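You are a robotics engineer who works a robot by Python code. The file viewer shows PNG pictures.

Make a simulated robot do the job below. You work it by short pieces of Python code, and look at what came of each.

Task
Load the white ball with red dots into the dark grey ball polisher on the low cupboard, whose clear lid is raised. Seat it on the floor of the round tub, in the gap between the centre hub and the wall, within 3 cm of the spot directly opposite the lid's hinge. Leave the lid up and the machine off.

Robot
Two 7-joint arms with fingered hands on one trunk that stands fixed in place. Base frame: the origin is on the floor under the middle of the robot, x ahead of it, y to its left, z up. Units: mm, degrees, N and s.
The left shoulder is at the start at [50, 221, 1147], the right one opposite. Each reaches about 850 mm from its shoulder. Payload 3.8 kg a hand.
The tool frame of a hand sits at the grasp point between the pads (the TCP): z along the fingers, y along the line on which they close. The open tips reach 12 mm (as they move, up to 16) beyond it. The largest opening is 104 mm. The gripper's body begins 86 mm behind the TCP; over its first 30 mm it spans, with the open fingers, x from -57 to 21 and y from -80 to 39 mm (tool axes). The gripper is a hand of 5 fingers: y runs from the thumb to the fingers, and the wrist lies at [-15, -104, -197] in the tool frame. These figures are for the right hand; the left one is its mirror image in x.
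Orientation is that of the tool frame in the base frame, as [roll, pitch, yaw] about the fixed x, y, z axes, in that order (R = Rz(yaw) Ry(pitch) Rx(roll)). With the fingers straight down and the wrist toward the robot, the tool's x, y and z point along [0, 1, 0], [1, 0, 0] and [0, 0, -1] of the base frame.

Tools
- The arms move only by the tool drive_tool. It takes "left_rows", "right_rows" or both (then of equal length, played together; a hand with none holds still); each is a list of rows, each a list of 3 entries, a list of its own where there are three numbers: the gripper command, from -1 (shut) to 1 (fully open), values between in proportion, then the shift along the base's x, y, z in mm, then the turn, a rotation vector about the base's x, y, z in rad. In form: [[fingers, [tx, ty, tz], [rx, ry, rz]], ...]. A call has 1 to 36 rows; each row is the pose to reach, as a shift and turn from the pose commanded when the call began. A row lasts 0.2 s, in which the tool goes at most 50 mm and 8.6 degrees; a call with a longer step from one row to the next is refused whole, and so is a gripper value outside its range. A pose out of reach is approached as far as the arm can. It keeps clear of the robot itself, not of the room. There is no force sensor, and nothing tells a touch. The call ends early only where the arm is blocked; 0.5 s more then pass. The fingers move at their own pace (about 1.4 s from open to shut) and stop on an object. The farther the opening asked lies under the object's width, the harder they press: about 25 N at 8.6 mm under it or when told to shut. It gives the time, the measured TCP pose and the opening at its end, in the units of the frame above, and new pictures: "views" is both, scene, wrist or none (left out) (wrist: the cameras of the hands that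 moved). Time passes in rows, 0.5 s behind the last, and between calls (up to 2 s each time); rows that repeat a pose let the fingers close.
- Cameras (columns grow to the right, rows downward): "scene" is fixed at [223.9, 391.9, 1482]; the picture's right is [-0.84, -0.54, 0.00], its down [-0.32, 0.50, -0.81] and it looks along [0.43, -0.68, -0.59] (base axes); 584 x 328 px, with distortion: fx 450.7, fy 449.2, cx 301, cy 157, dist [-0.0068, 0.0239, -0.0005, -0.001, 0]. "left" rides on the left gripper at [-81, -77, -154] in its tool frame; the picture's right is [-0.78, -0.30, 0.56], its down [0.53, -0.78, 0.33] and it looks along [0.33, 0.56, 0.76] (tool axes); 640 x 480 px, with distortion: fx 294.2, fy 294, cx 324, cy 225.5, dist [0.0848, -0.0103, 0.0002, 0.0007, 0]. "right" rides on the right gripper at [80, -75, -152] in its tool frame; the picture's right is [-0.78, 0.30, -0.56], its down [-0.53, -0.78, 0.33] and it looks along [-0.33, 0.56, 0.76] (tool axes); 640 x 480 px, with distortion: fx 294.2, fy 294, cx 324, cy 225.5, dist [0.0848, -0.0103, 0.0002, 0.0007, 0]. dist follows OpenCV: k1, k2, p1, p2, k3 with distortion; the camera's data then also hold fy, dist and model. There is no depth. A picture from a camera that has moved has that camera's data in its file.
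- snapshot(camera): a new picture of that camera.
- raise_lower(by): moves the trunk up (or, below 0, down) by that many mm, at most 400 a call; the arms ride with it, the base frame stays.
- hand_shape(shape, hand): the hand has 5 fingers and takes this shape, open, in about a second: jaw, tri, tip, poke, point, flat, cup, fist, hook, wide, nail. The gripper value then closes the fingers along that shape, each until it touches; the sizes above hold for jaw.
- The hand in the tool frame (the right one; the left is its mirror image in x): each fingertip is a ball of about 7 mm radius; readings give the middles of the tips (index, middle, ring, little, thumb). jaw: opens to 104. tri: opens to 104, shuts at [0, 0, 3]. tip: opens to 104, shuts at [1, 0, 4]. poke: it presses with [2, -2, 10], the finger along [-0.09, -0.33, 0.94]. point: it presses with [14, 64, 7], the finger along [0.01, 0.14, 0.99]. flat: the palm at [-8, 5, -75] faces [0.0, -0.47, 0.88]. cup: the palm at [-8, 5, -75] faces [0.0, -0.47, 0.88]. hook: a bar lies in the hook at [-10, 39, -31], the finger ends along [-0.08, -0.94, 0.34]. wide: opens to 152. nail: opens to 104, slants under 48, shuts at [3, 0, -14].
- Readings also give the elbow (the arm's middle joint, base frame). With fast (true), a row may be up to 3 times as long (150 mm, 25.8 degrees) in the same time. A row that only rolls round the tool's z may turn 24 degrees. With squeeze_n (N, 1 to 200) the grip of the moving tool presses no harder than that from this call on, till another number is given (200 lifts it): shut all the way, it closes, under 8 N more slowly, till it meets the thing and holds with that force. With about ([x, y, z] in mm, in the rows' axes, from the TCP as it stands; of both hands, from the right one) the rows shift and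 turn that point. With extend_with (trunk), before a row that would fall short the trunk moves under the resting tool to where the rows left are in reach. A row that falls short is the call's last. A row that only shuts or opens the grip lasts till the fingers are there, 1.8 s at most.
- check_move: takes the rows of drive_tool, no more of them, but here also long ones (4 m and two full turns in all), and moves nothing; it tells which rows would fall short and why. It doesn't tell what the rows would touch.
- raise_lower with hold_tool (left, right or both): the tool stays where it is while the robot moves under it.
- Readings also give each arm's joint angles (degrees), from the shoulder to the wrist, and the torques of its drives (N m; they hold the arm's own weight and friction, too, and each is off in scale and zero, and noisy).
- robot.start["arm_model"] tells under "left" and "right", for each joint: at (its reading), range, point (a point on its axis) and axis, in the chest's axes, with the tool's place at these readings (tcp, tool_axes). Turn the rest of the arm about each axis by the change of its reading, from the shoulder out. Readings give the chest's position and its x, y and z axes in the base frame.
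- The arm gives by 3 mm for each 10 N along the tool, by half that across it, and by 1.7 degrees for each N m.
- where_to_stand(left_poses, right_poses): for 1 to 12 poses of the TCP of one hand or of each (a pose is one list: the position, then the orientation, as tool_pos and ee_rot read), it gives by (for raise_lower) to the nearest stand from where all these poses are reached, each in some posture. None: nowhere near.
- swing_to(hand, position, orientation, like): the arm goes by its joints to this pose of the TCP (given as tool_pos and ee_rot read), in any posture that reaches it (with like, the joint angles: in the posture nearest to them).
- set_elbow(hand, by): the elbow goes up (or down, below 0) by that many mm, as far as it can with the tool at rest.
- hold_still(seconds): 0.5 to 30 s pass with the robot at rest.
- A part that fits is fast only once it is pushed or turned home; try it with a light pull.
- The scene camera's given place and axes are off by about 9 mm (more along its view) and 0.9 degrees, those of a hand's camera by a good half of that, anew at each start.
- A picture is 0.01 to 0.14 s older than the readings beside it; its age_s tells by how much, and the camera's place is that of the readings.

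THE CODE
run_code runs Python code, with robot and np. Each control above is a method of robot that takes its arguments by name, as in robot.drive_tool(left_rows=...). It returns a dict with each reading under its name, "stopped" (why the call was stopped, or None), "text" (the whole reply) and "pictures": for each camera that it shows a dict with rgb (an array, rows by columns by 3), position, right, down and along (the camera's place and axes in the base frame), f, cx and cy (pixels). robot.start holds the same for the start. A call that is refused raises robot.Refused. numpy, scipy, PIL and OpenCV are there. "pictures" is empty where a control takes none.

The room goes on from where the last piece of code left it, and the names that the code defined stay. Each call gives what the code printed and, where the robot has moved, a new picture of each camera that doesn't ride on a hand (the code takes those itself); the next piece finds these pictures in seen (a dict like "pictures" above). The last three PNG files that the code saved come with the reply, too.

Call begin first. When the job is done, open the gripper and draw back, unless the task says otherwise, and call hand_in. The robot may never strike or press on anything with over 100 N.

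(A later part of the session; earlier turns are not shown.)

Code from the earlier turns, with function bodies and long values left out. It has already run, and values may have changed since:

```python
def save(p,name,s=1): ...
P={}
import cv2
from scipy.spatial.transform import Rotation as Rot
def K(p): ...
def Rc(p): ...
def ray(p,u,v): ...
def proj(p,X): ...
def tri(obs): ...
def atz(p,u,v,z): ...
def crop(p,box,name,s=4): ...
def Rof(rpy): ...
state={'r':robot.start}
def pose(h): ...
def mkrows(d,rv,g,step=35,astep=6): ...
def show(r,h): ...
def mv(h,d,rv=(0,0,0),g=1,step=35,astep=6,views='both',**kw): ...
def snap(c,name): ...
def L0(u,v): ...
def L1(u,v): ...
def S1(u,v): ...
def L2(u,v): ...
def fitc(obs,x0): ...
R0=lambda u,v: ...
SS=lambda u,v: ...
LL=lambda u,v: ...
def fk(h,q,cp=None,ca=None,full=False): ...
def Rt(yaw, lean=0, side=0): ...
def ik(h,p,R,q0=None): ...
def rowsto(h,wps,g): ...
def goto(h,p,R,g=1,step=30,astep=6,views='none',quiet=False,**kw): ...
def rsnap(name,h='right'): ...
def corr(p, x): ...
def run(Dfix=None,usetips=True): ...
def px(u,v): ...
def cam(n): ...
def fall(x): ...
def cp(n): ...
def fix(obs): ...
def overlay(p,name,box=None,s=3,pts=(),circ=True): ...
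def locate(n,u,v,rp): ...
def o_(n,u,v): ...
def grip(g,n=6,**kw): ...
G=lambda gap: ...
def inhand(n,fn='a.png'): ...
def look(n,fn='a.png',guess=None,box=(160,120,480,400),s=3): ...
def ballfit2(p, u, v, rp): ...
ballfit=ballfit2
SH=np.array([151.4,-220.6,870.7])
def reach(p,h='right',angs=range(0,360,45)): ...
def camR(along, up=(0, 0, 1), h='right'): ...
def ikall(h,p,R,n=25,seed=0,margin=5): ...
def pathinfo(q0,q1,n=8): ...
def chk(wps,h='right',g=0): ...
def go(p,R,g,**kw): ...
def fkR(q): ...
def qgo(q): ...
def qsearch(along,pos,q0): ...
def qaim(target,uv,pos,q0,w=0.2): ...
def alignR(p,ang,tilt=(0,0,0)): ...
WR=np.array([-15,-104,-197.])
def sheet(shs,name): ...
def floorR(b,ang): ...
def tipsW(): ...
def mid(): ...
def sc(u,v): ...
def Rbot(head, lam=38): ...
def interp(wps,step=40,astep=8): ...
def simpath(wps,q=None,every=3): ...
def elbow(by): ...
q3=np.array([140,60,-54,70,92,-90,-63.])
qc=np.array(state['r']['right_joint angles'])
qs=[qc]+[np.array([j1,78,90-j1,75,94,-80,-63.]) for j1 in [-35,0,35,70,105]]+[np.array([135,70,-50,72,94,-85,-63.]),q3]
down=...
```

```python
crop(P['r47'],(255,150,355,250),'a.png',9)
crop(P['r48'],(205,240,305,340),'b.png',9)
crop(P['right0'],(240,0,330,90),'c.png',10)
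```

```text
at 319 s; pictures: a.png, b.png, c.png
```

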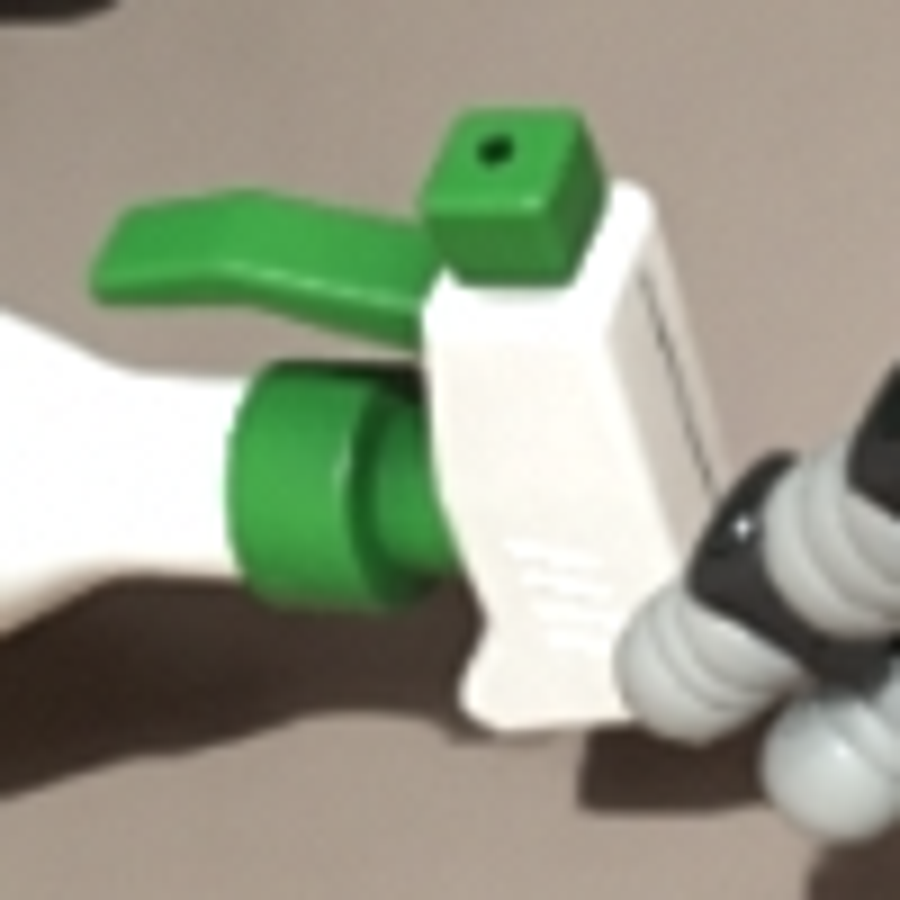

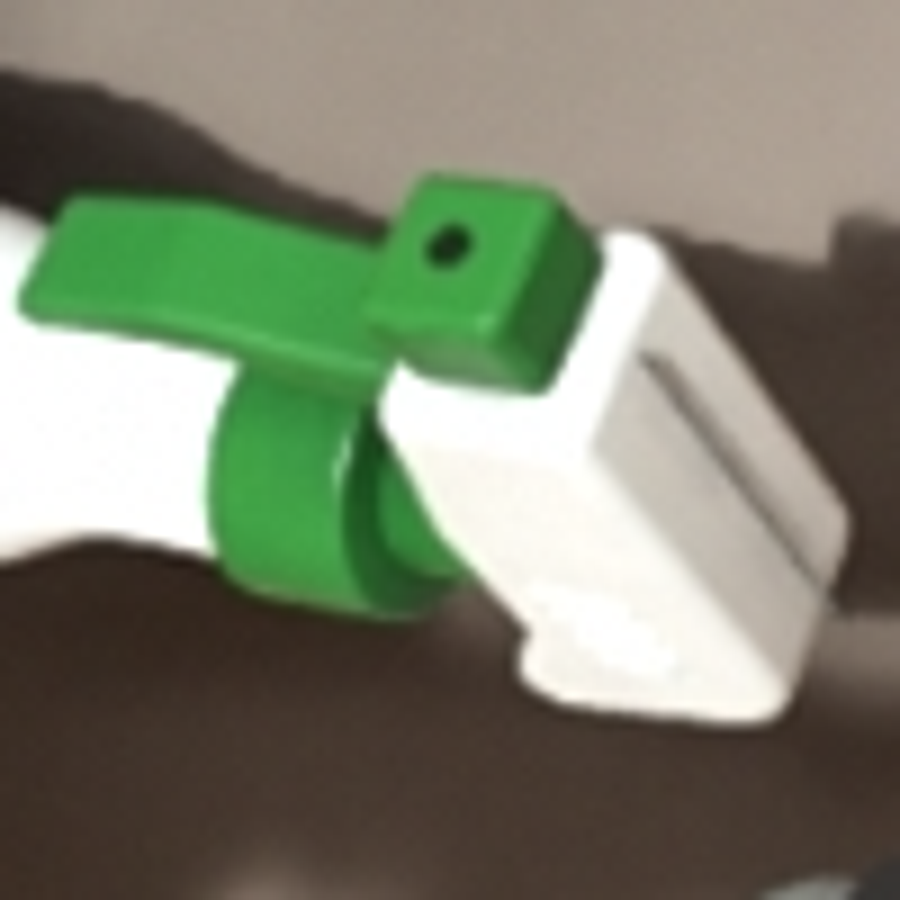

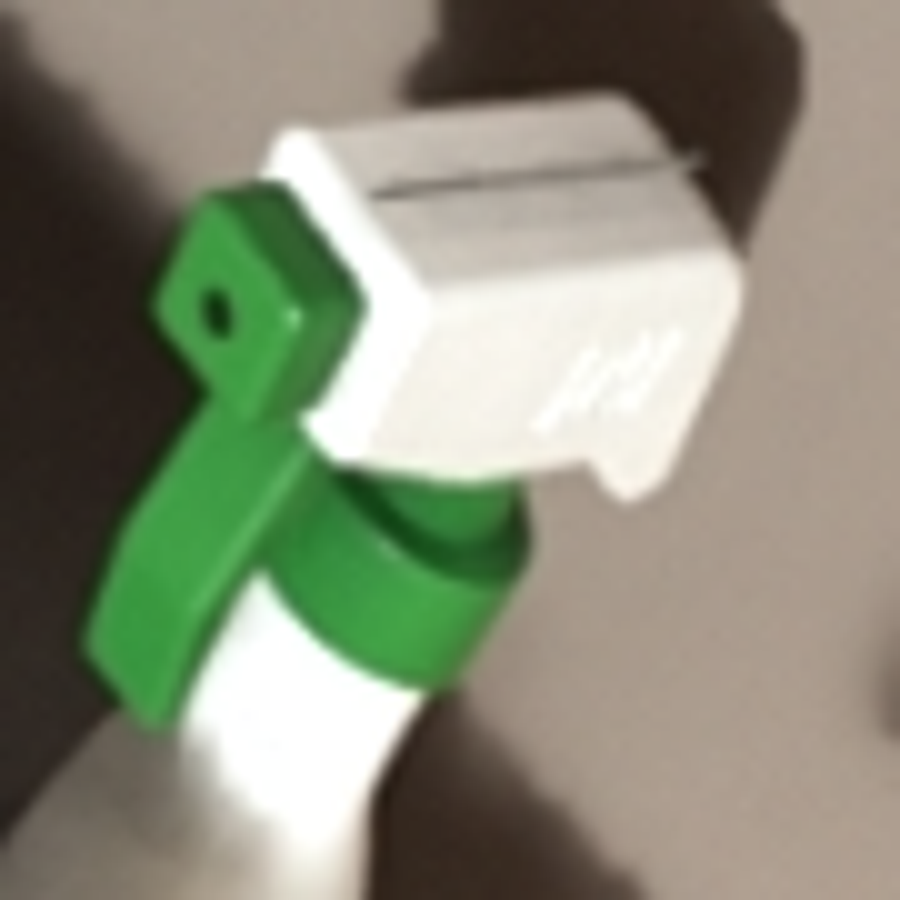

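```python
def cr(n,x0,y0,s): return lambda u,v:(cp(n),x0+(u+.5)/s-.5,y0+(v+.5)/s-.5)
A=cr('r47',255,150,9);Bq=cr('r48',205,240,9);Cq=cr('right0',240,0,10);Dq=cr('r4',420,0,6);E=cr('scene12',220,65,12);Fq=cr('r46',260,195,8)
H={}
for k,o in {'nozzle':[A(495,150),Bq(447,246),Cq(215,314),E(457,380),Fq(469,213)],
 'seam front':[A(640,258),Bq(650,360),Cq(375,196),E(398,275)],
 'seam rear':[Bq(838,608),Cq(700,158),Dq(960,230),E(185,162),Fq(687,562)],
 'front top R':[A(603,338),Bq(588,455),Cq(425,290),Dq(805,92),E(452,272)],
 'front top L':[A(645,190),Bq(655,240),Cq(305,132),E(345,310)],
 'front bot R':[A(428,335),Bq(395,430),Cq(355,458),Dq(580,255)],
 'rear top R':[Bq(775,712),Cq(737,262),Dq(958,295),Fq(640,620)],
 'rear bot R':[A(478,715),Bq(535,692),Cq(635,495),Dq(660,552),Fq(435,625)],
 'ribs':[A(555,592),Bq(610,632),Cq(612,380),Dq(782,360),Fq(522,557)],
 'collar':[A(315,487),Bq(310,480),Cq(385,570),Dq(440,495),Fq(295,440),E(285,490)]}.items():
    H[k],e=tri(o);print(k,H[k].round(1),e)
d=H['seam rear']-H['nozzle'];print('heading',np.degrees(np.arctan2(d[1],d[0])))
d=H['seam rear']-H['seam front'];print('heading',np.degrees(np.arctan2(d[1],d[0])))
```

```text
nozzle [ 716.7 -233.3 1059.3] [1.2, 0.6, 1.7, 0.5, 0.5]
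seam front [ 732.2 -239.4 1072.4] [0.5, 1.5, 1.0, 1.1]
seam rear [ 793.8 -261.2 1068.5] [0.6, 0.8, 1.5, 1.8, 1.3]
front top R [ 729.5 -249.2 1070.1] [1.5, 1.1, 2.0, 0.6, 1.9]
front top L [ 735.5 -229.2 1069.4] [0.7, 0.6, 0.3, 0.9]
front bot R [ 730.3 -249.6 1049.2] [1.1, 0.7, 0.9, 0.9]
rear top R [ 783.8 -271.3 1067.8] [0.9, 0.9, 1.4, 1.9]
rear bot R [ 797.6 -276.2 1029.9] [1.4, 0.5, 2.4, 0.7, 0.9]
ribs [ 771.1 -266.8 1052.9] [1.7, 0.8, 1.1, 1.3, 1.3]
collar [ 770.5 -255.1 1014.1] [0.4, 2.5, 1.8, 4.3, 0.9, 2.3]
heading -19.85320116620609
heading -19.50466139837601
at 319 s; pictures: none, as the robot has not moved
```

```python
hd=np.array([np.cos(np.radians(-19.8)),np.sin(np.radians(-19.8)),0])
BP=np.array([716.7,-233.3,1059.5])+52*hd;Rb=Rbot(-19.8);print(BP)
r=robot.hand_shape(shape='tri',hand='right');state['r']=r
go(BP-Rb.apply([0,0,55]),Rb,G(66),step=15)
go(BP-Rb.apply([0,0,25]),Rb,G(66),step=10);robot.hold_still(seconds=0.5);rsnap('r49')
def ov(n,fn,pts=(),box=(160,120,480,400),s=3):
    tp,tR=P[n]['tool'];overlay(cp(n),fn,box,s,list(pts)+[(tp+tR.apply(t),7) for t in np.array(state['r']['right_fingertips'])[[0,1,4]]],circ=False)
ov('r49','a.png',[(H['nozzle'],2),(BP,2)])
snap('scene','scene13');crop(P['scene13'],(200,30,320,140),'b.png',8)
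```

```text
[ 765.62579999 -250.91437185 1059.5       ]
None [734.6, -240.4, 1103.1] [179.7, 37.9, 159.8] 69.2
    q [148.4, 26.5, -53.3, 43.0, 81.3, -91.3, -61.8] elbow [383.3, -328.1, 1018.4] chest [116.7, 0.2, 894.0]
None [749.7, -245.5, 1078.1] [179.6, 37.9, 160.2] 65.4
    q [145.0, 27.8, -52.8, 44.5, 81.2, -89.3, -63.2] elbow [388.7, -336.4, 1001.7] chest [116.7, 0.3, 894.1]
at 322 s; pictures: scene, a.png, b.png
```

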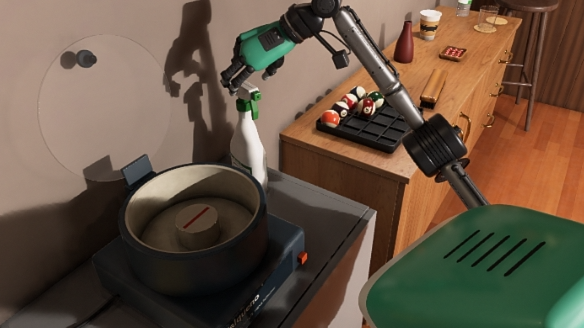

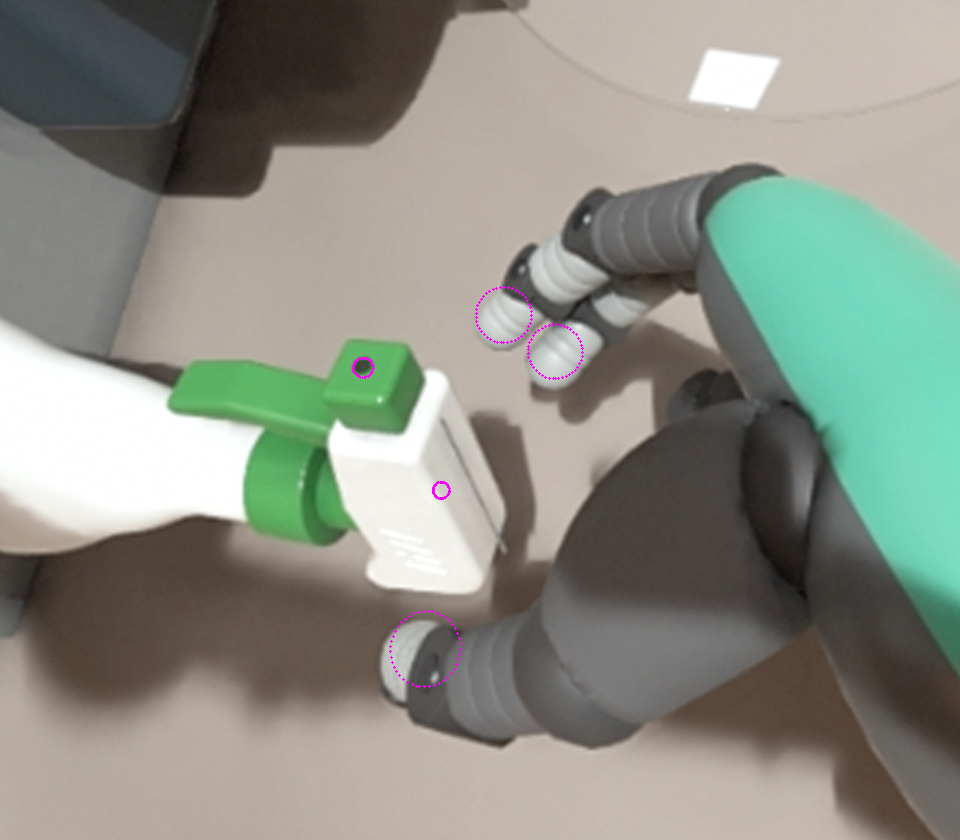

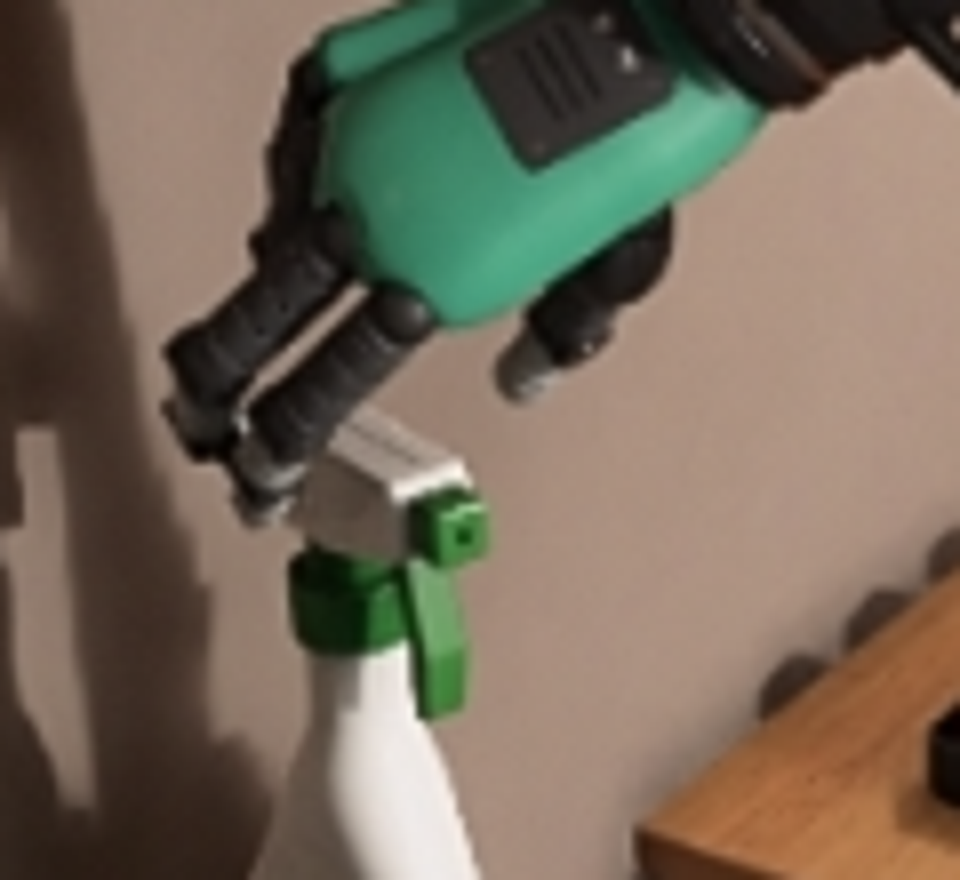

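```python
BP[2]=1058.5
go(BP,Rb,G(66),step=8)
grip(G(40),2);rsnap('r50');ov('r50','a.png',[(H['nozzle'],2)])
T0=np.array(state['r']['right_joint torques'])
grip(-1,3,squeeze_n=200);r=robot.hold_still(seconds=1);state['r']=r;show(r,'right');rsnap('r51');ov('r51','b.png',[(H['nozzle'],2)])
snap('scene','scene14');crop(P['scene14'],(190,30,330,200),'c.png',6)
```

```text
None [765.7, -251.2, 1058.9] [-179.9, 38.2, 160.0] 65.4
    q [142.6, 28.1, -52.9, 44.5, 80.4, -87.1, -64.4] elbow [390.8, -338.3, 989.5] chest [116.7, 0.3, 894.0]
None [765.7, -251.2, 1058.9] 39.8 [[8.0, 27.5, 3.9], [-9.1, 26.7, 4.3], [-26.0, -6.9, -54.5], [-36.0, -7.4, -61.5], [0.1, -27.4, 2.6]]
None [765.5, -250.7, 1058.6] 18.2 [[8.7, 16.5, 4.5], [-8.5, 16.0, 3.0], [-25.1, -4.5, -64.8], [-37.0, -6.2, -70.1], [-0.4, -17.6, 2.9]]
t 329.1 stopped None
   tool_pos [765.4, -250.7, 1058.6]
   ee_rot [-179.9, 38.2, 160.0]
   finger_gap 18.2
   joint angles [142.5, 28.2, -52.8, 44.8, 80.4, -87.1, -64.2]
   elbow [390.8, -338.3, 989.5]
   fingertips [[8.7, 16.5, 4.5], [-8.5, 16.0, 3.0], [-25.1, -4.5, -64.8], [-37.6, -5.8, -71.6], [-0.4, -17.6, 2.9]]
   joint torques [16.53, -0.97, 4.77, 2.52, 0.09, 0.86, 0.06]
   chest [117.0, 0.2, 894.0]
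at 329 s; pictures: scene, a.png, b.png, c.png
```

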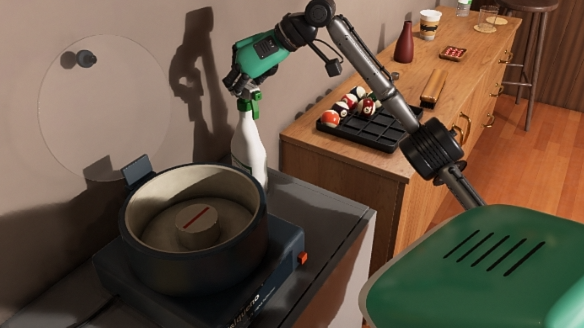

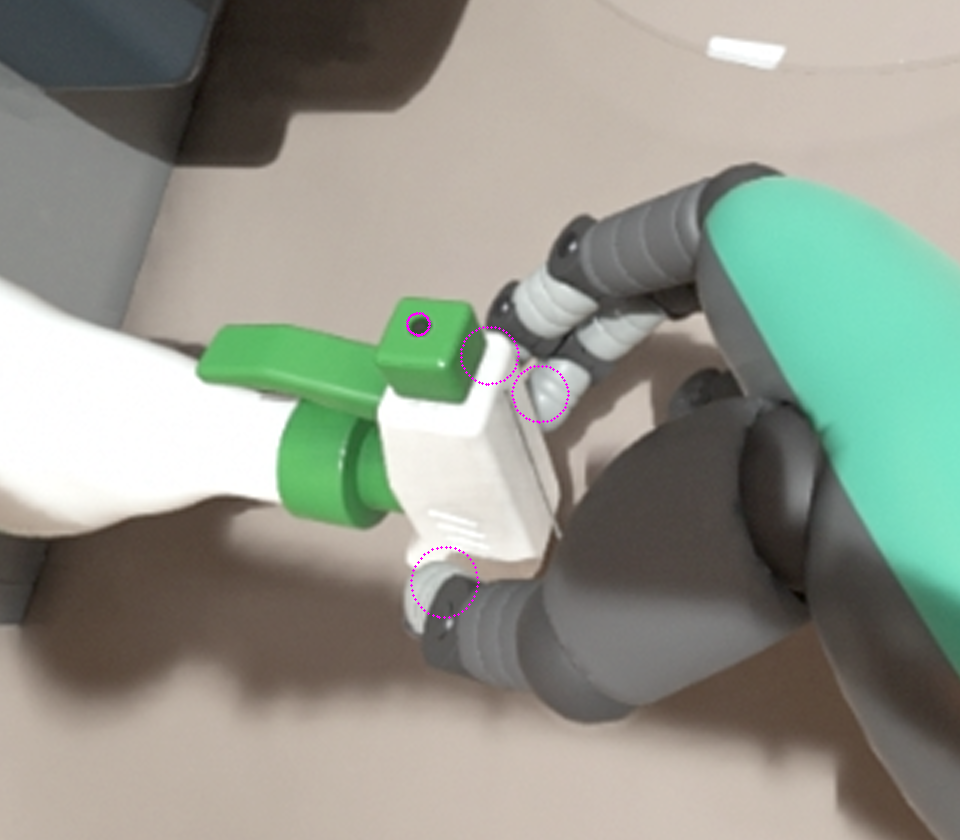

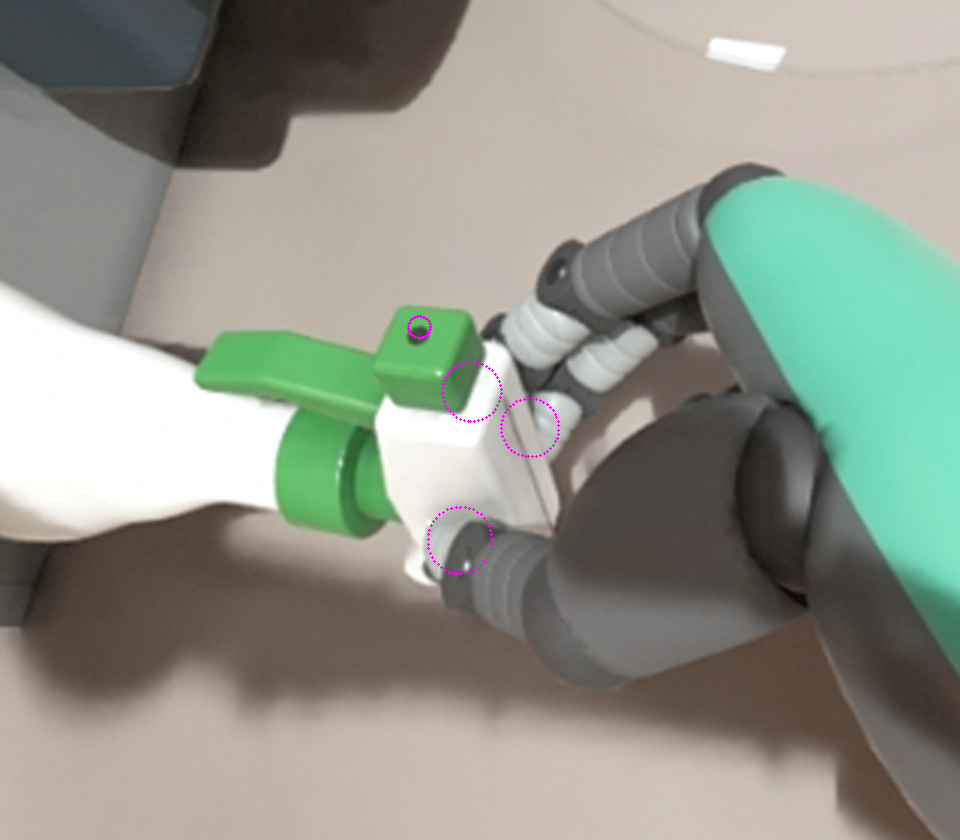

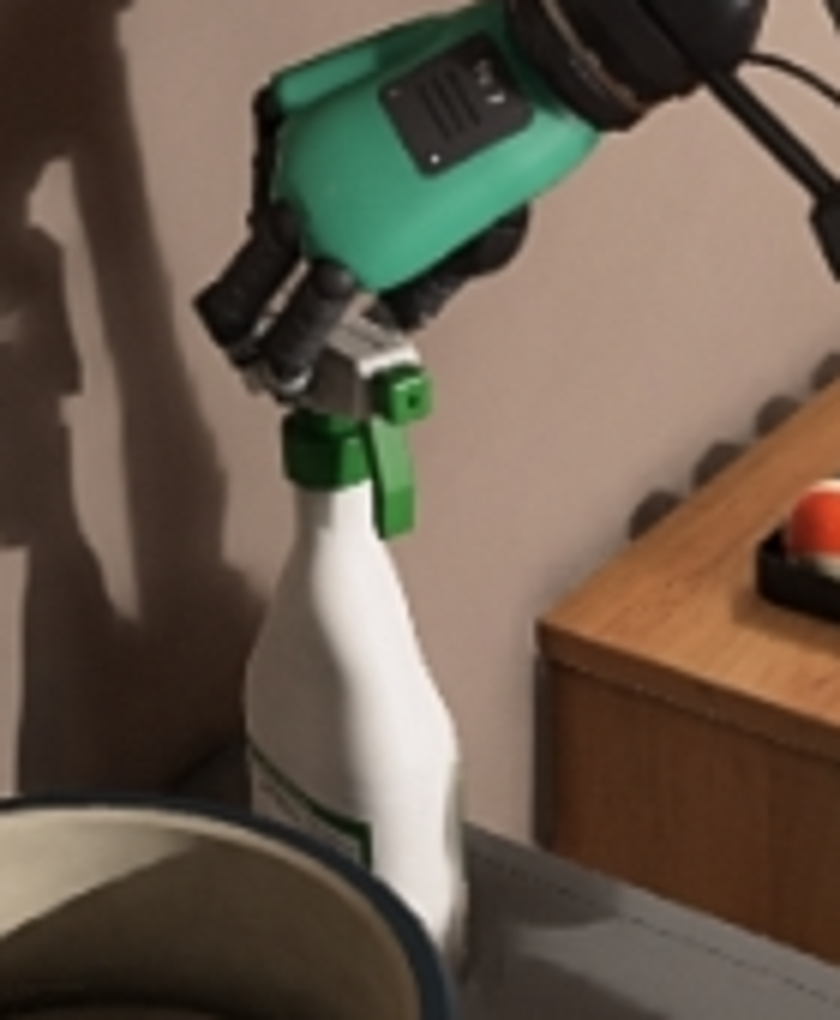

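```python
def green_feat(n):
    im=np.asarray(P[n]['rgb']).astype(float)
    m=(im[...,1]>im[...,0]*1.45)&(im[...,1]>im[...,2]*1.45)&(im[...,1]>50)
    m[:,322:]=0;m[:,:200]=0;m[:200]=0;m[320:]=0
    ys,xs=np.nonzero(m);return round(xs.mean(),2),round(ys.mean(),2),len(xs),xs.min()
print(green_feat('r51'))
r=robot.drive_tool(right_rows=[[-1,[0,0,2.0*(i+1)],[0,0,0]] for i in range(4)],views='none');state['r']=r;show(r,'right');rsnap('r52');print(green_feat('r52'))
r=robot.hold_still(seconds=8);state['r']=r;rsnap('r53');print(green_feat('r53'),r['right_finger_gap'],r['right_joint torques'],T0)
save(P['r53'],'a.png',1.5);save(P['r51'],'b.png',1.5)
```

```text
(np.float64(274.41), np.float64(254.8), 3499, np.int64(225))
t 330.4 stopped None
   tool_pos [766.9, -251.8, 1063.4]
   ee_rot [-179.7, 38.0, 160.1]
   finger_gap 17.4
   joint angles [144.0, 26.7, -52.9, 41.6, 80.1, -87.7, -65.5]
   elbow [392.2, -328.1, 996.8]
   fingertips [[7.8, 17.0, 3.0], [-9.3, 16.7, 3.9], [-24.8, -4.0, -65.0], [-37.6, -5.8, -71.6], [0.4, -16.0, 2.3]]
   joint torques [21.07, -0.62, 6.64, 3.98, 0.29, 2.03, -0.04]
   chest [117.3, -0.4, 893.6]
(np.float64(273.99), np.float64(252.96), 3554, np.int64(225))
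(np.float64(272.9), np.float64(255.31), 3573, np.int64(223)) 17.5 [20.88, -1.01, 6.06, 3.78, 0.28, 1.97, -0.07] [16.07 -0.75  4.5   2.22  0.13  0.83  0.07]
at 338 s; pictures: scene, a.png, b.png
```

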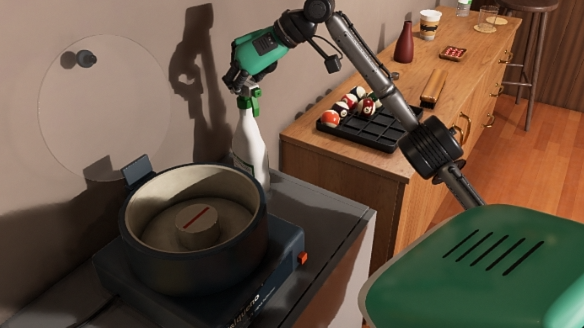

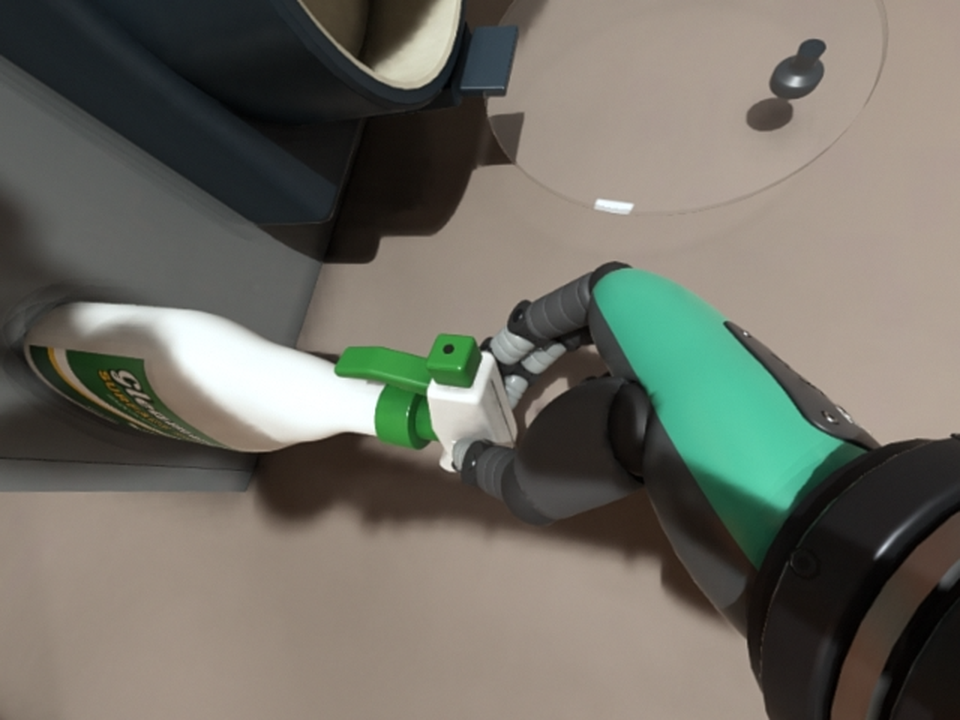

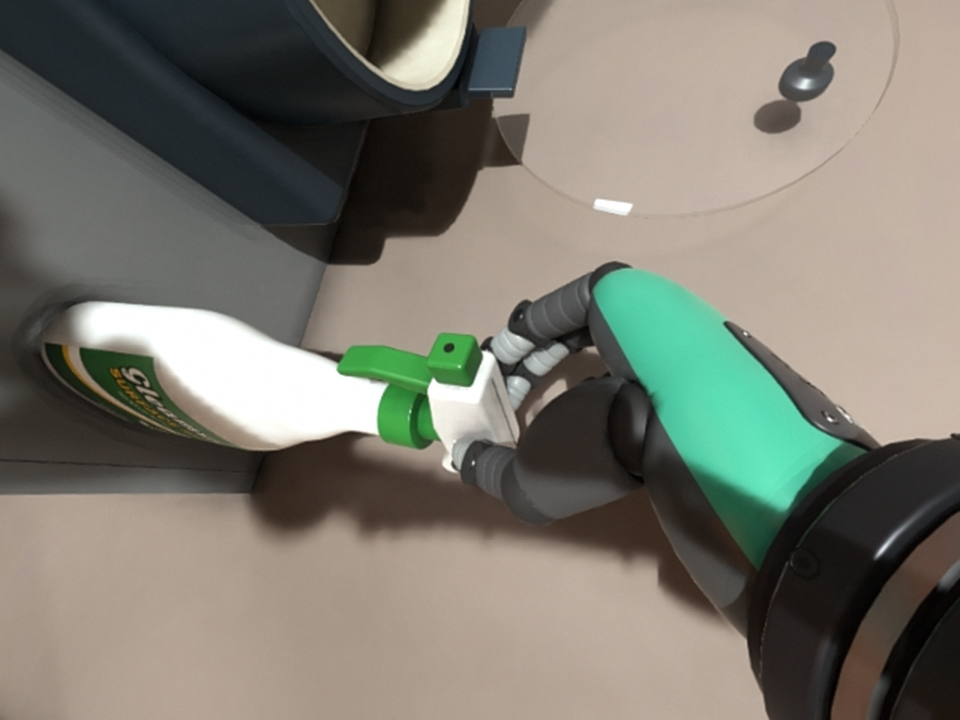

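```python
def nozzle_px(n,c=(298,232)):
    im=np.asarray(P[n]['rgb']).astype(float)[...,1];x0,y0=int(c[0])-7,int(c[1])-7
    w=im[y0:y0+15,x0:x0+15];w=cv2.GaussianBlur(w,(0,0),1);iy,ix=np.unravel_index(np.argmin(w[3:-3,3:-3]),(9,9));iy+=3;ix+=3
    ww=np.clip(np.median(w)-w[iy-3:iy+4,ix-3:ix+4]-10,0,None);g=np.arange(-3,4)
    return np.round([x0+ix+(ww.sum(0)*g).sum()/ww.sum(),y0+iy+(ww.sum(1)*g).sum()/ww.sum()],2)
def seam(n):
    a=cv2.cvtColor(np.asarray(P['r53']['rgb']).astype(np.uint8),cv2.COLOR_RGB2GRAY).astype(np.float32)[222:285,280:335]
    b=cv2.cvtColor(np.asarray(P[n]['rgb']).astype(np.uint8),cv2.COLOR_RGB2GRAY).astype(np.float32)[222:285,280:335]
    return np.round(cv2.phaseCorrelate(a,b,cv2.createHanningWindow(a.shape[::-1],cv2.CV_32F))[0],2)
for n in ['r51','r52','r53']: print(n,nozzle_px(n),seam(n))
r=robot.drive_tool(right_rows=[[-1,[0,0,2.0*(i+1)],[0,0,0]] for i in range(3)],views='none');state['r']=r
for i in range(3):
    r=robot.hold_still(seconds=8);state['r']=r;rsnap(f'h{i}');print(r['t'],nozzle_px(f'h{i}'),seam(f'h{i}'),green_feat(f'h{i}'),r['right_finger_gap'],r['right_joint torques'][0],r['right_tool_pos'])
crop(P['r52'],(260,200,380,330),'a.png',7);crop(P['h2'],(260,200,380,330),'b.png',7)
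```

```text
r51 [298.93 231.31] [ 0.4 -0.8]
r52 [299.27 228.81] [ 0.49 -3.15]
r53 [298.73 232.16] [-0. -0.]
347.5 [298.35 231.83] [-0.09 -0.42] (np.float64(273.4), np.float64(254.97), 3542, np.int64(224)) 17.2 20.79 [767.4, -251.8, 1072.4]
355.5 [298.31 233.11] [0.   0.88] (np.float64(272.86), np.float64(255.71), 3557, np.int64(223)) 17.2 20.82 [767.4, -251.8, 1072.4]
363.5 [297.81 232.33] [-1.03  0.48] (np.float64(272.42), np.float64(255.27), 3546, np.int64(223)) 17.2 20.89 [767.4, -251.8, 1072.4]
at 364 s; pictures: scene, a.png, b.png
```

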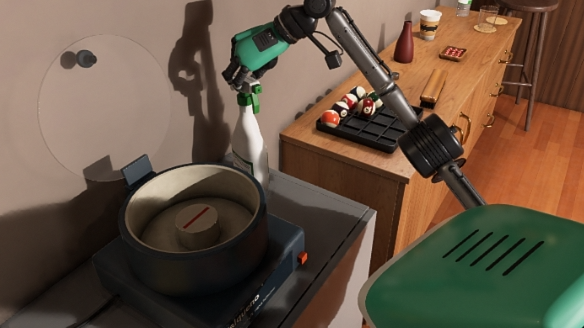

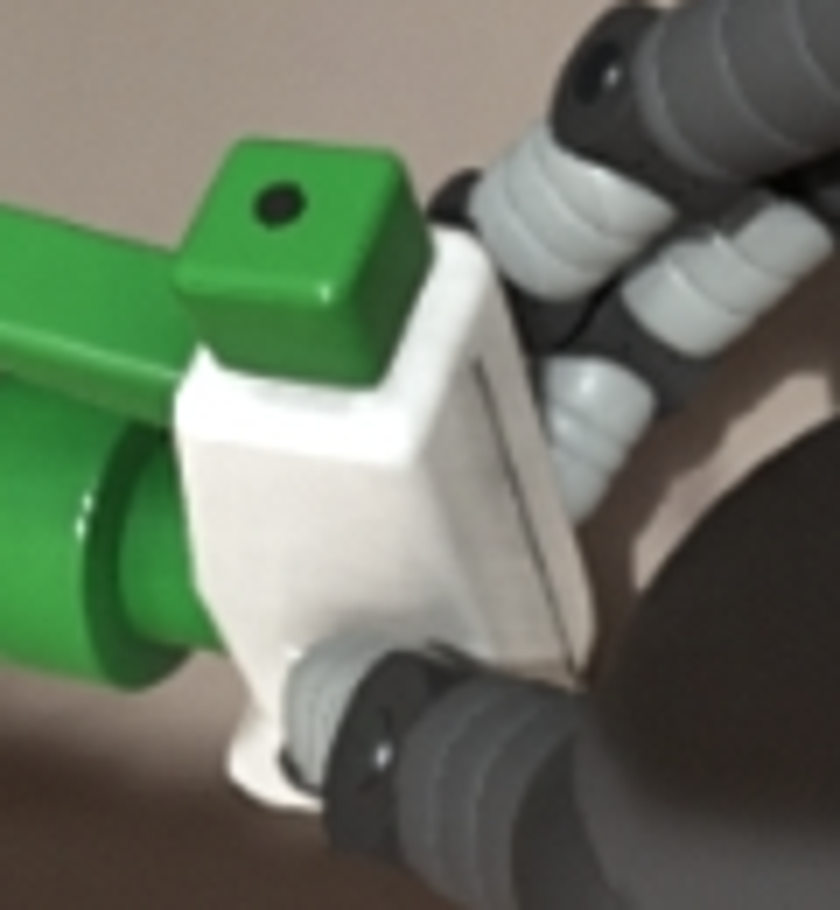

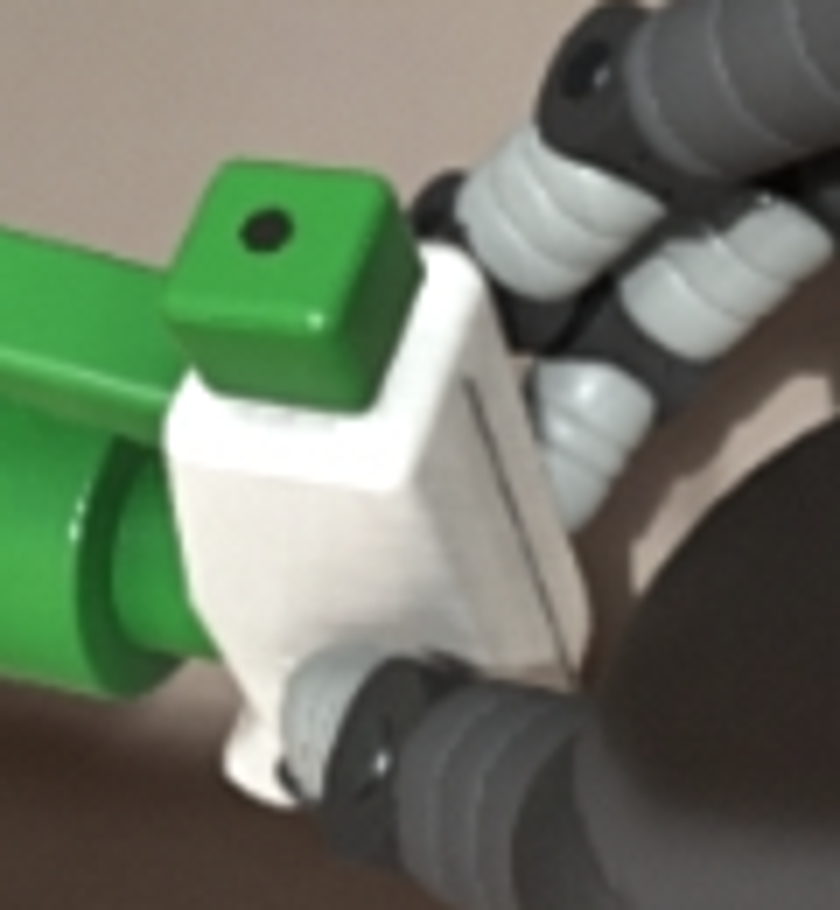

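```python
L=ballfit(cp('r45'),101,186.5,27);print(L)
FB=atz(cp('r45'),L[0][0],L[0][1],28.6);o,d=ray(cp('r45'),L[0][0],L[0][1]);print(FB,o+d*28.6/np.sin(L[0][2]))
def pusher(ball,ang,head,gap,z=276):
    u=np.array([np.cos(np.radians(ang)),np.sin(np.radians(ang))])
    h=np.array([np.cos(np.radians(head)),np.sin(np.radians(head))]);n=np.array([-h[1],h[0]])
    a_,b_=50,29;uh,un=u@h,u@n;k=np.hypot(a_*uh,b_*un)
    sup=h*a_**2*uh/k+n*b_**2*un/k
    c=np.array(ball[:2])-u*(28.6+gap)-sup
    return np.r_[c+3*h,z],np.r_[u,0]   # TCP, push direction
for head in [-47,-50,-53]:
    p,u=pusher(FB,172,head,12);R=Rbot(head)
    print(head,p.round(),'wrist dist',np.linalg.norm(p+R.apply(WR)-SH).round(1),'cam',(p+R.apply([80,-75,-152])).round())
p,u=pusher(FB,172,-50,12)
down=[([690,-450,1075],Rbot(-30)),([735,-462,850],Rbot(-42)),([735,-465,600],Rbot(-50)),([690,-460,360],Rbot(-50)),(p+[0,0,50],Rbot(-50)),(p,Rbot(-50)),(p+u*80,Rbot(-50))]
print(chk(down,g=-1))
```

```text
(array([101.03182695, 185.80441237,   0.06662483]), np.int64(32), 74)
[ 608.87527663 -417.10651899   28.6       ] [ 603.02693097 -416.78109572   38.33084126]
-47 [ 691. -450.  276.] wrist dist 620.2 cam [ 529. -386.  347.]
-50 [ 690. -450.  276.] wrist dist 617.4 cam [ 532. -379.  347.]
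-53 [ 689. -451.  276.] wrist dist 614.8 cam [ 534. -371.  347.]
True
at 364 s; pictures: scene
```

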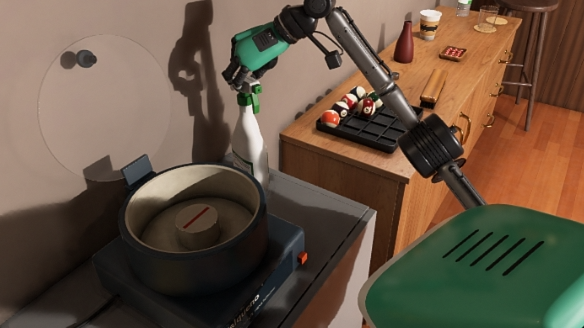

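```python
def smooth(wps,g,vmax=30,amax=6,**kw):
    # eased rows through waypoints, one call
    W_=[pose('right')]+[(np.array(p,float),R) for p,R in wps]
    if not chk(wps,g=g): raise RuntimeError('not in reach')
    seg=[max(np.linalg.norm(b[0]-a[0])/vmax,np.degrees((b[1]*a[1].inv()).magnitude())/amax,1e-6) for a,b in zip(W_[:-1],W_[1:])]
    S=np.r_[0,np.cumsum(seg)];tot=S[-1]
    n=int(np.ceil(tot))+3;w=np.ones(n);w[[0,-1]]=0.25;w[[1,-2]]=np.minimum(w[[1,-2]],0.6)
    if n>36: raise RuntimeError('too long')
    s=np.cumsum(w)/w.sum()*tot;p0,R0_=W_[0];rows=[]
    for x in s:
        i=min(np.searchsorted(S,x,side='right')-1,len(seg)-1);f=(x-S[i])/seg[i]
        p=W_[i][0]*(1-f)+W_[i+1][0]*f;R=Rot.from_rotvec((W_[i+1][1]*W_[i][1].inv()).as_rotvec()*f)*W_[i][1]
        rows.append([g,list(map(float,p-p0)),list(map(float,(R*R0_.inv()).as_rotvec()))])
    r=robot.drive_tool(right_rows=rows,views='none',**kw);state['r']=r
    print(r['t'],r['stopped'],r['right_tool_pos'],r['right_ee_rot'],'gap',r['right_finger_gap'],'q',r['right_joint angles'],'elbow',r['right_elbow'],'chest',r['chest position'])
    if r['stopped'] or np.linalg.norm(np.array(r['right_tool_pos'])-W_[-1][0])>8: raise RuntimeError('short '+r['text'][:300])
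    return r
smooth([([755,-290,1078],Rbot(-22)),([700,-452,1072],Rbot(-31))],-1,vmax=22)
rsnap('h3');print(nozzle_px('h3'),green_feat('h3'))
smooth([([735,-462,850],Rbot(-42)),([735,-465,600],Rbot(-50))],-1)
rsnap('h4');print(nozzle_px('h4'),green_feat('h4'));save(P['h4'],'a.png',1.5)
```

```text
366.8 None [698.8, -450.7, 1072.3] [-179.8, 38.1, 149.2] gap 15.6 q [147.9, 44.3, -51.6, 41.6, 78.0, -95.0, -72.8] elbow [339.9, -410.2, 996.2] chest [117.2, -0.5, 893.1]
[295.95 235.96] (np.float64(271.66), np.float64(254.71), 2807, np.int64(221))
371.7 None [734.7, -464.3, 600.7] [-180.0, 37.8, 130.3] gap 16.1 q [89.9, 71.1, -68.4, 84.4, 64.8, -32.1, -31.3] elbow [261.0, -491.0, 820.3] chest [119.2, -1.4, 894.3]
[295.84 233.69] (np.float64(268.19), np.float64(255.62), 3235, np.int64(221))
at 372 s; pictures: scene, a.png
```

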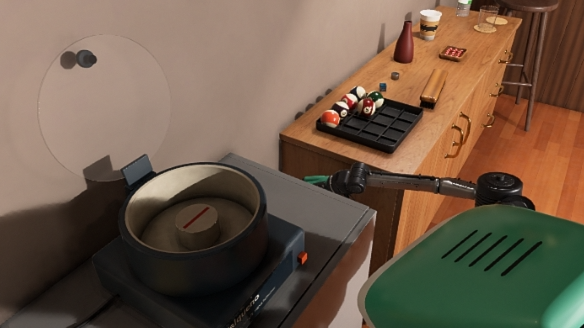

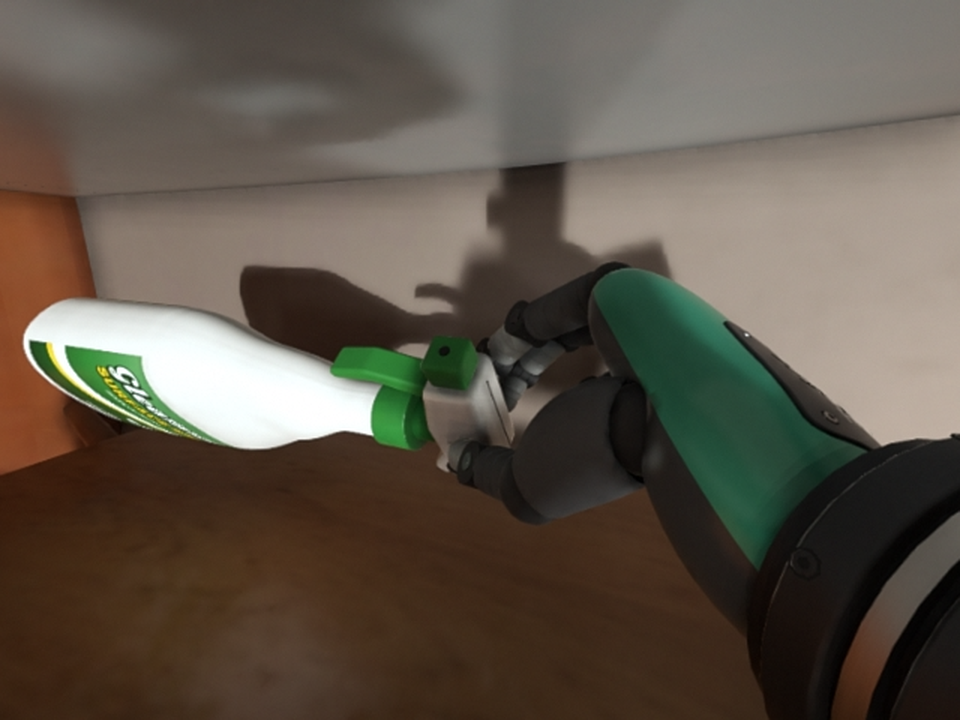

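```python
def findball(n,near=None):
    p=cp(n);im=np.asarray(p['rgb']).astype(float);R_,G_,B_=im[...,0],im[...,1],im[...,2]
    m=((G_>0.80*R_)&(R_>70)&(B_<0.93*G_)&(B_>0.45*G_)&(G_<1.08*R_)).astype(np.uint8)
    m=cv2.morphologyEx(m,cv2.MORPH_CLOSE,np.ones((5,5),np.uint8));m=cv2.morphologyEx(m,cv2.MORPH_OPEN,np.ones((5,5),np.uint8))
    k,lab,st,ce=cv2.connectedComponentsWithStats(m);out=[]
    for i in range(1,k):
        o,d=ray(p,*ce[i])
        if d[2]>-0.1: continue
        X=atz(p,*ce[i],28.6);dist=np.linalg.norm(X-o);c=d@p['along']
        A_=np.pi*(294*28.6/dist)**2/c**3
        if 0.35<st[i,4]/A_<1.7: out.append((X.round(1),ce[i].round(1),round(st[i,4]/A_,2)))
    return out
print(findball('r45'))
Rk=Rbot(-50)
p,u=pusher(FB,172,-50,12,278)
smooth([([692,-458,360],Rk),(p+[0,0,40],Rk)],-1)
smooth([(p,Rk)],-1,vmax=15)
rsnap('h5');print(nozzle_px('h5'));save(P['h5'],'a.png',1.5)
smooth([(p+u*80,Rk)],-1,vmax=20)
smooth([(p+u*80+[0,-15,75],Rk),([430,-450,355],Rk)],-1)
rsnap('h6');print(nozzle_px('h6'),findball('h6'));save(P['h6'],'b.png',1.5)
```

```text
[(array([ 636.2, -223.9,   28.6]), array([101.8,   8.1]), np.float64(0.45)), (array([ 615.6, -272.2,   28.6]), array([88. , 49.2]), np.float64(0.48)), (array([ 607.6, -418. ,   28.6]), array([ 99.9, 186.6]), np.float64(1.07))]
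375.5 None [691.7, -451.6, 317.3] [-179.9, 37.7, 129.8] gap 16.3 q [65.2, 45.7, -67.6, 48.7, 33.3, -0.5, -11.4] elbow [288.8, -407.4, 693.5] chest [119.3, -1.3, 894.0]
377.0 None [686.7, -450.3, 279.9] [179.5, 38.2, 129.4] gap 16.8 q [67.9, 36.3, -74.9, 31.2, 33.0, 9.0, -7.6] elbow [310.9, -368.3, 675.1] chest [119.3, -1.3, 894.1]
[298.87 232.36]
379.6 None [612.4, -439.9, 276.2] [-180.0, 38.0, 130.1] gap 16.8 q [39.2, 43.1, -36.1, 60.0, 26.1, -2.3, -25.4] elbow [208.5, -410.1, 655.0] chest [119.2, -1.3, 894.1]
382.4 None [430.5, -449.8, 356.1] [-179.8, 38.1, 130.3] gap 16.5 q [-19.6, 46.1, 8.8, 104.1, 11.0, -6.1, -17.3] elbow [19.5, -436.2, 723.6] chest [118.9, -1.3, 894.1]
[299.68 233.14] [(array([ 464.9, -368. ,   28.6]), array([ 35.6, 156.4]), np.float64(1.06)), (array([ 480.3, -498. ,   28.6]), array([ 78.6, 273.3]), np.float64(0.61)), (array([1309.7, -815.1,   28.6]), array([336.9, 278.8]), np.float64(1.07)), (array([1038.3, -789.6,   28.6]), array([305.6, 301.9]), np.float64(0.5))]
at 382 s; pictures: scene, a.png, b.png
```

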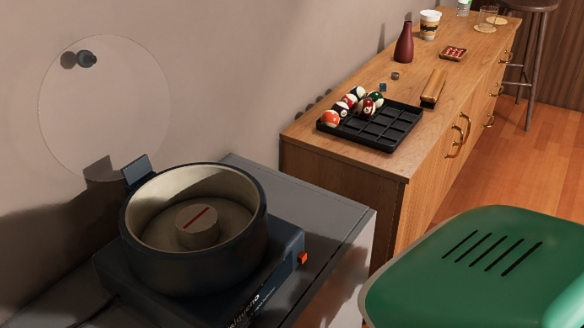

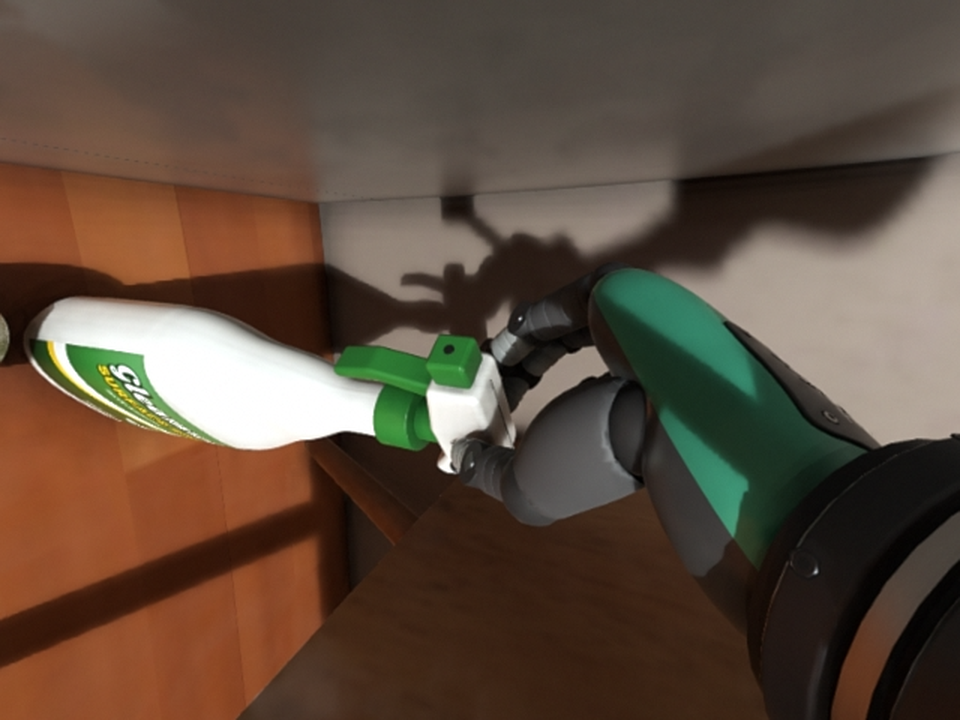

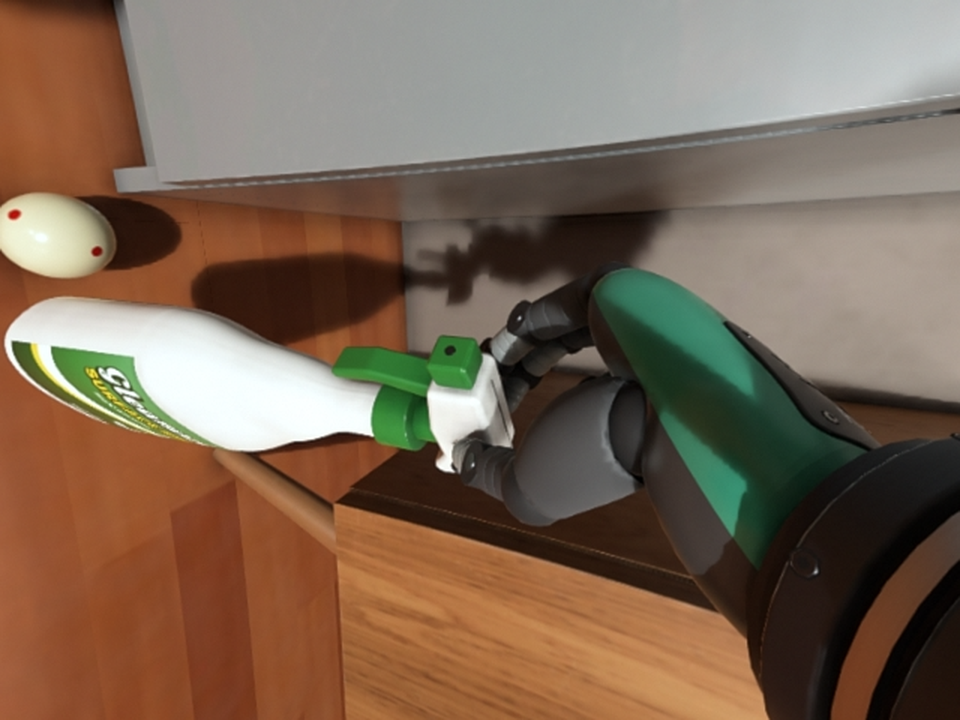

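```python
rsnap('h7');c=[x for x in findball('h7') if np.linalg.norm(x[0]-[464,-368,28.6])<60];print(c)
FB=c[0][0]
Rk=Rbot(-40)
p,u=pusher(FB,167,-40,16,278);print(p)
smooth([(p+[0,0,75],Rk)],-1)
smooth([(p,Rk)],-1,vmax=18)
smooth([(p+u*90,Rk)],-1,vmax=20)
Rk2=Rbot(-15)
smooth([(p+u*90+[0,-25,75],Rk),([320,-440,360],Rk2)],-1)
rsnap('h8');print(nozzle_px('h8'),findball('h8'));save(P['h8'],'a.png',1.5)
```

```text
[(array([ 466. , -367.6,   28.6]), array([ 37. , 156.1]), np.float64(0.98))]
[ 553.7698113  -404.08683457  278.        ]
384.4 None [552.1, -402.2, 351.0] [-179.7, 37.7, 139.8] gap 16.5 q [16.0, 58.3, -22.9, 92.1, 19.4, -8.4, -17.1] elbow [139.3, -464.1, 707.7] chest [119.1, -1.3, 894.1]
387.0 None [553.7, -405.4, 278.5] [179.8, 38.2, 140.1] gap 16.9 q [26.5, 49.5, -33.7, 73.4, 17.3, 1.6, -19.9] elbow [159.6, -431.9, 672.6] chest [119.1, -1.3, 894.1]
389.7 None [466.8, -383.0, 277.1] [179.8, 38.2, 140.1] gap 16.5 q [2.8, 43.8, -14.2, 86.9, 11.2, 0.7, -25.6] elbow [77.9, -418.0, 668.0] chest [119.0, -1.2, 894.1]
392.2 None [319.2, -439.9, 362.2] [-180.0, 37.8, 165.1] gap 16.7 q [-50.3, 67.2, 15.2, 97.9, 11.3, 31.1, -24.9] elbow [49.8, -494.3, 826.6] chest [117.9, -1.0, 893.5]
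[293.09 231.15] [(array([1069.5,  868.1,   28.6]), array([372.3,  36.7]), np.float64(1.35)), (array([ 313.5, -313.2,   28.6]), array([ 68.3, 135.1]), np.float64(1.03)), (array([ 645.8, -261.9,   28.6]), array([250.7, 220. ]), np.float64(0.77)), (array([ 395.6, -444.5,   28.6]), array([ 86.9, 270.2]), np.float64(0.83))]
at 392 s; pictures: scene, a.png
```

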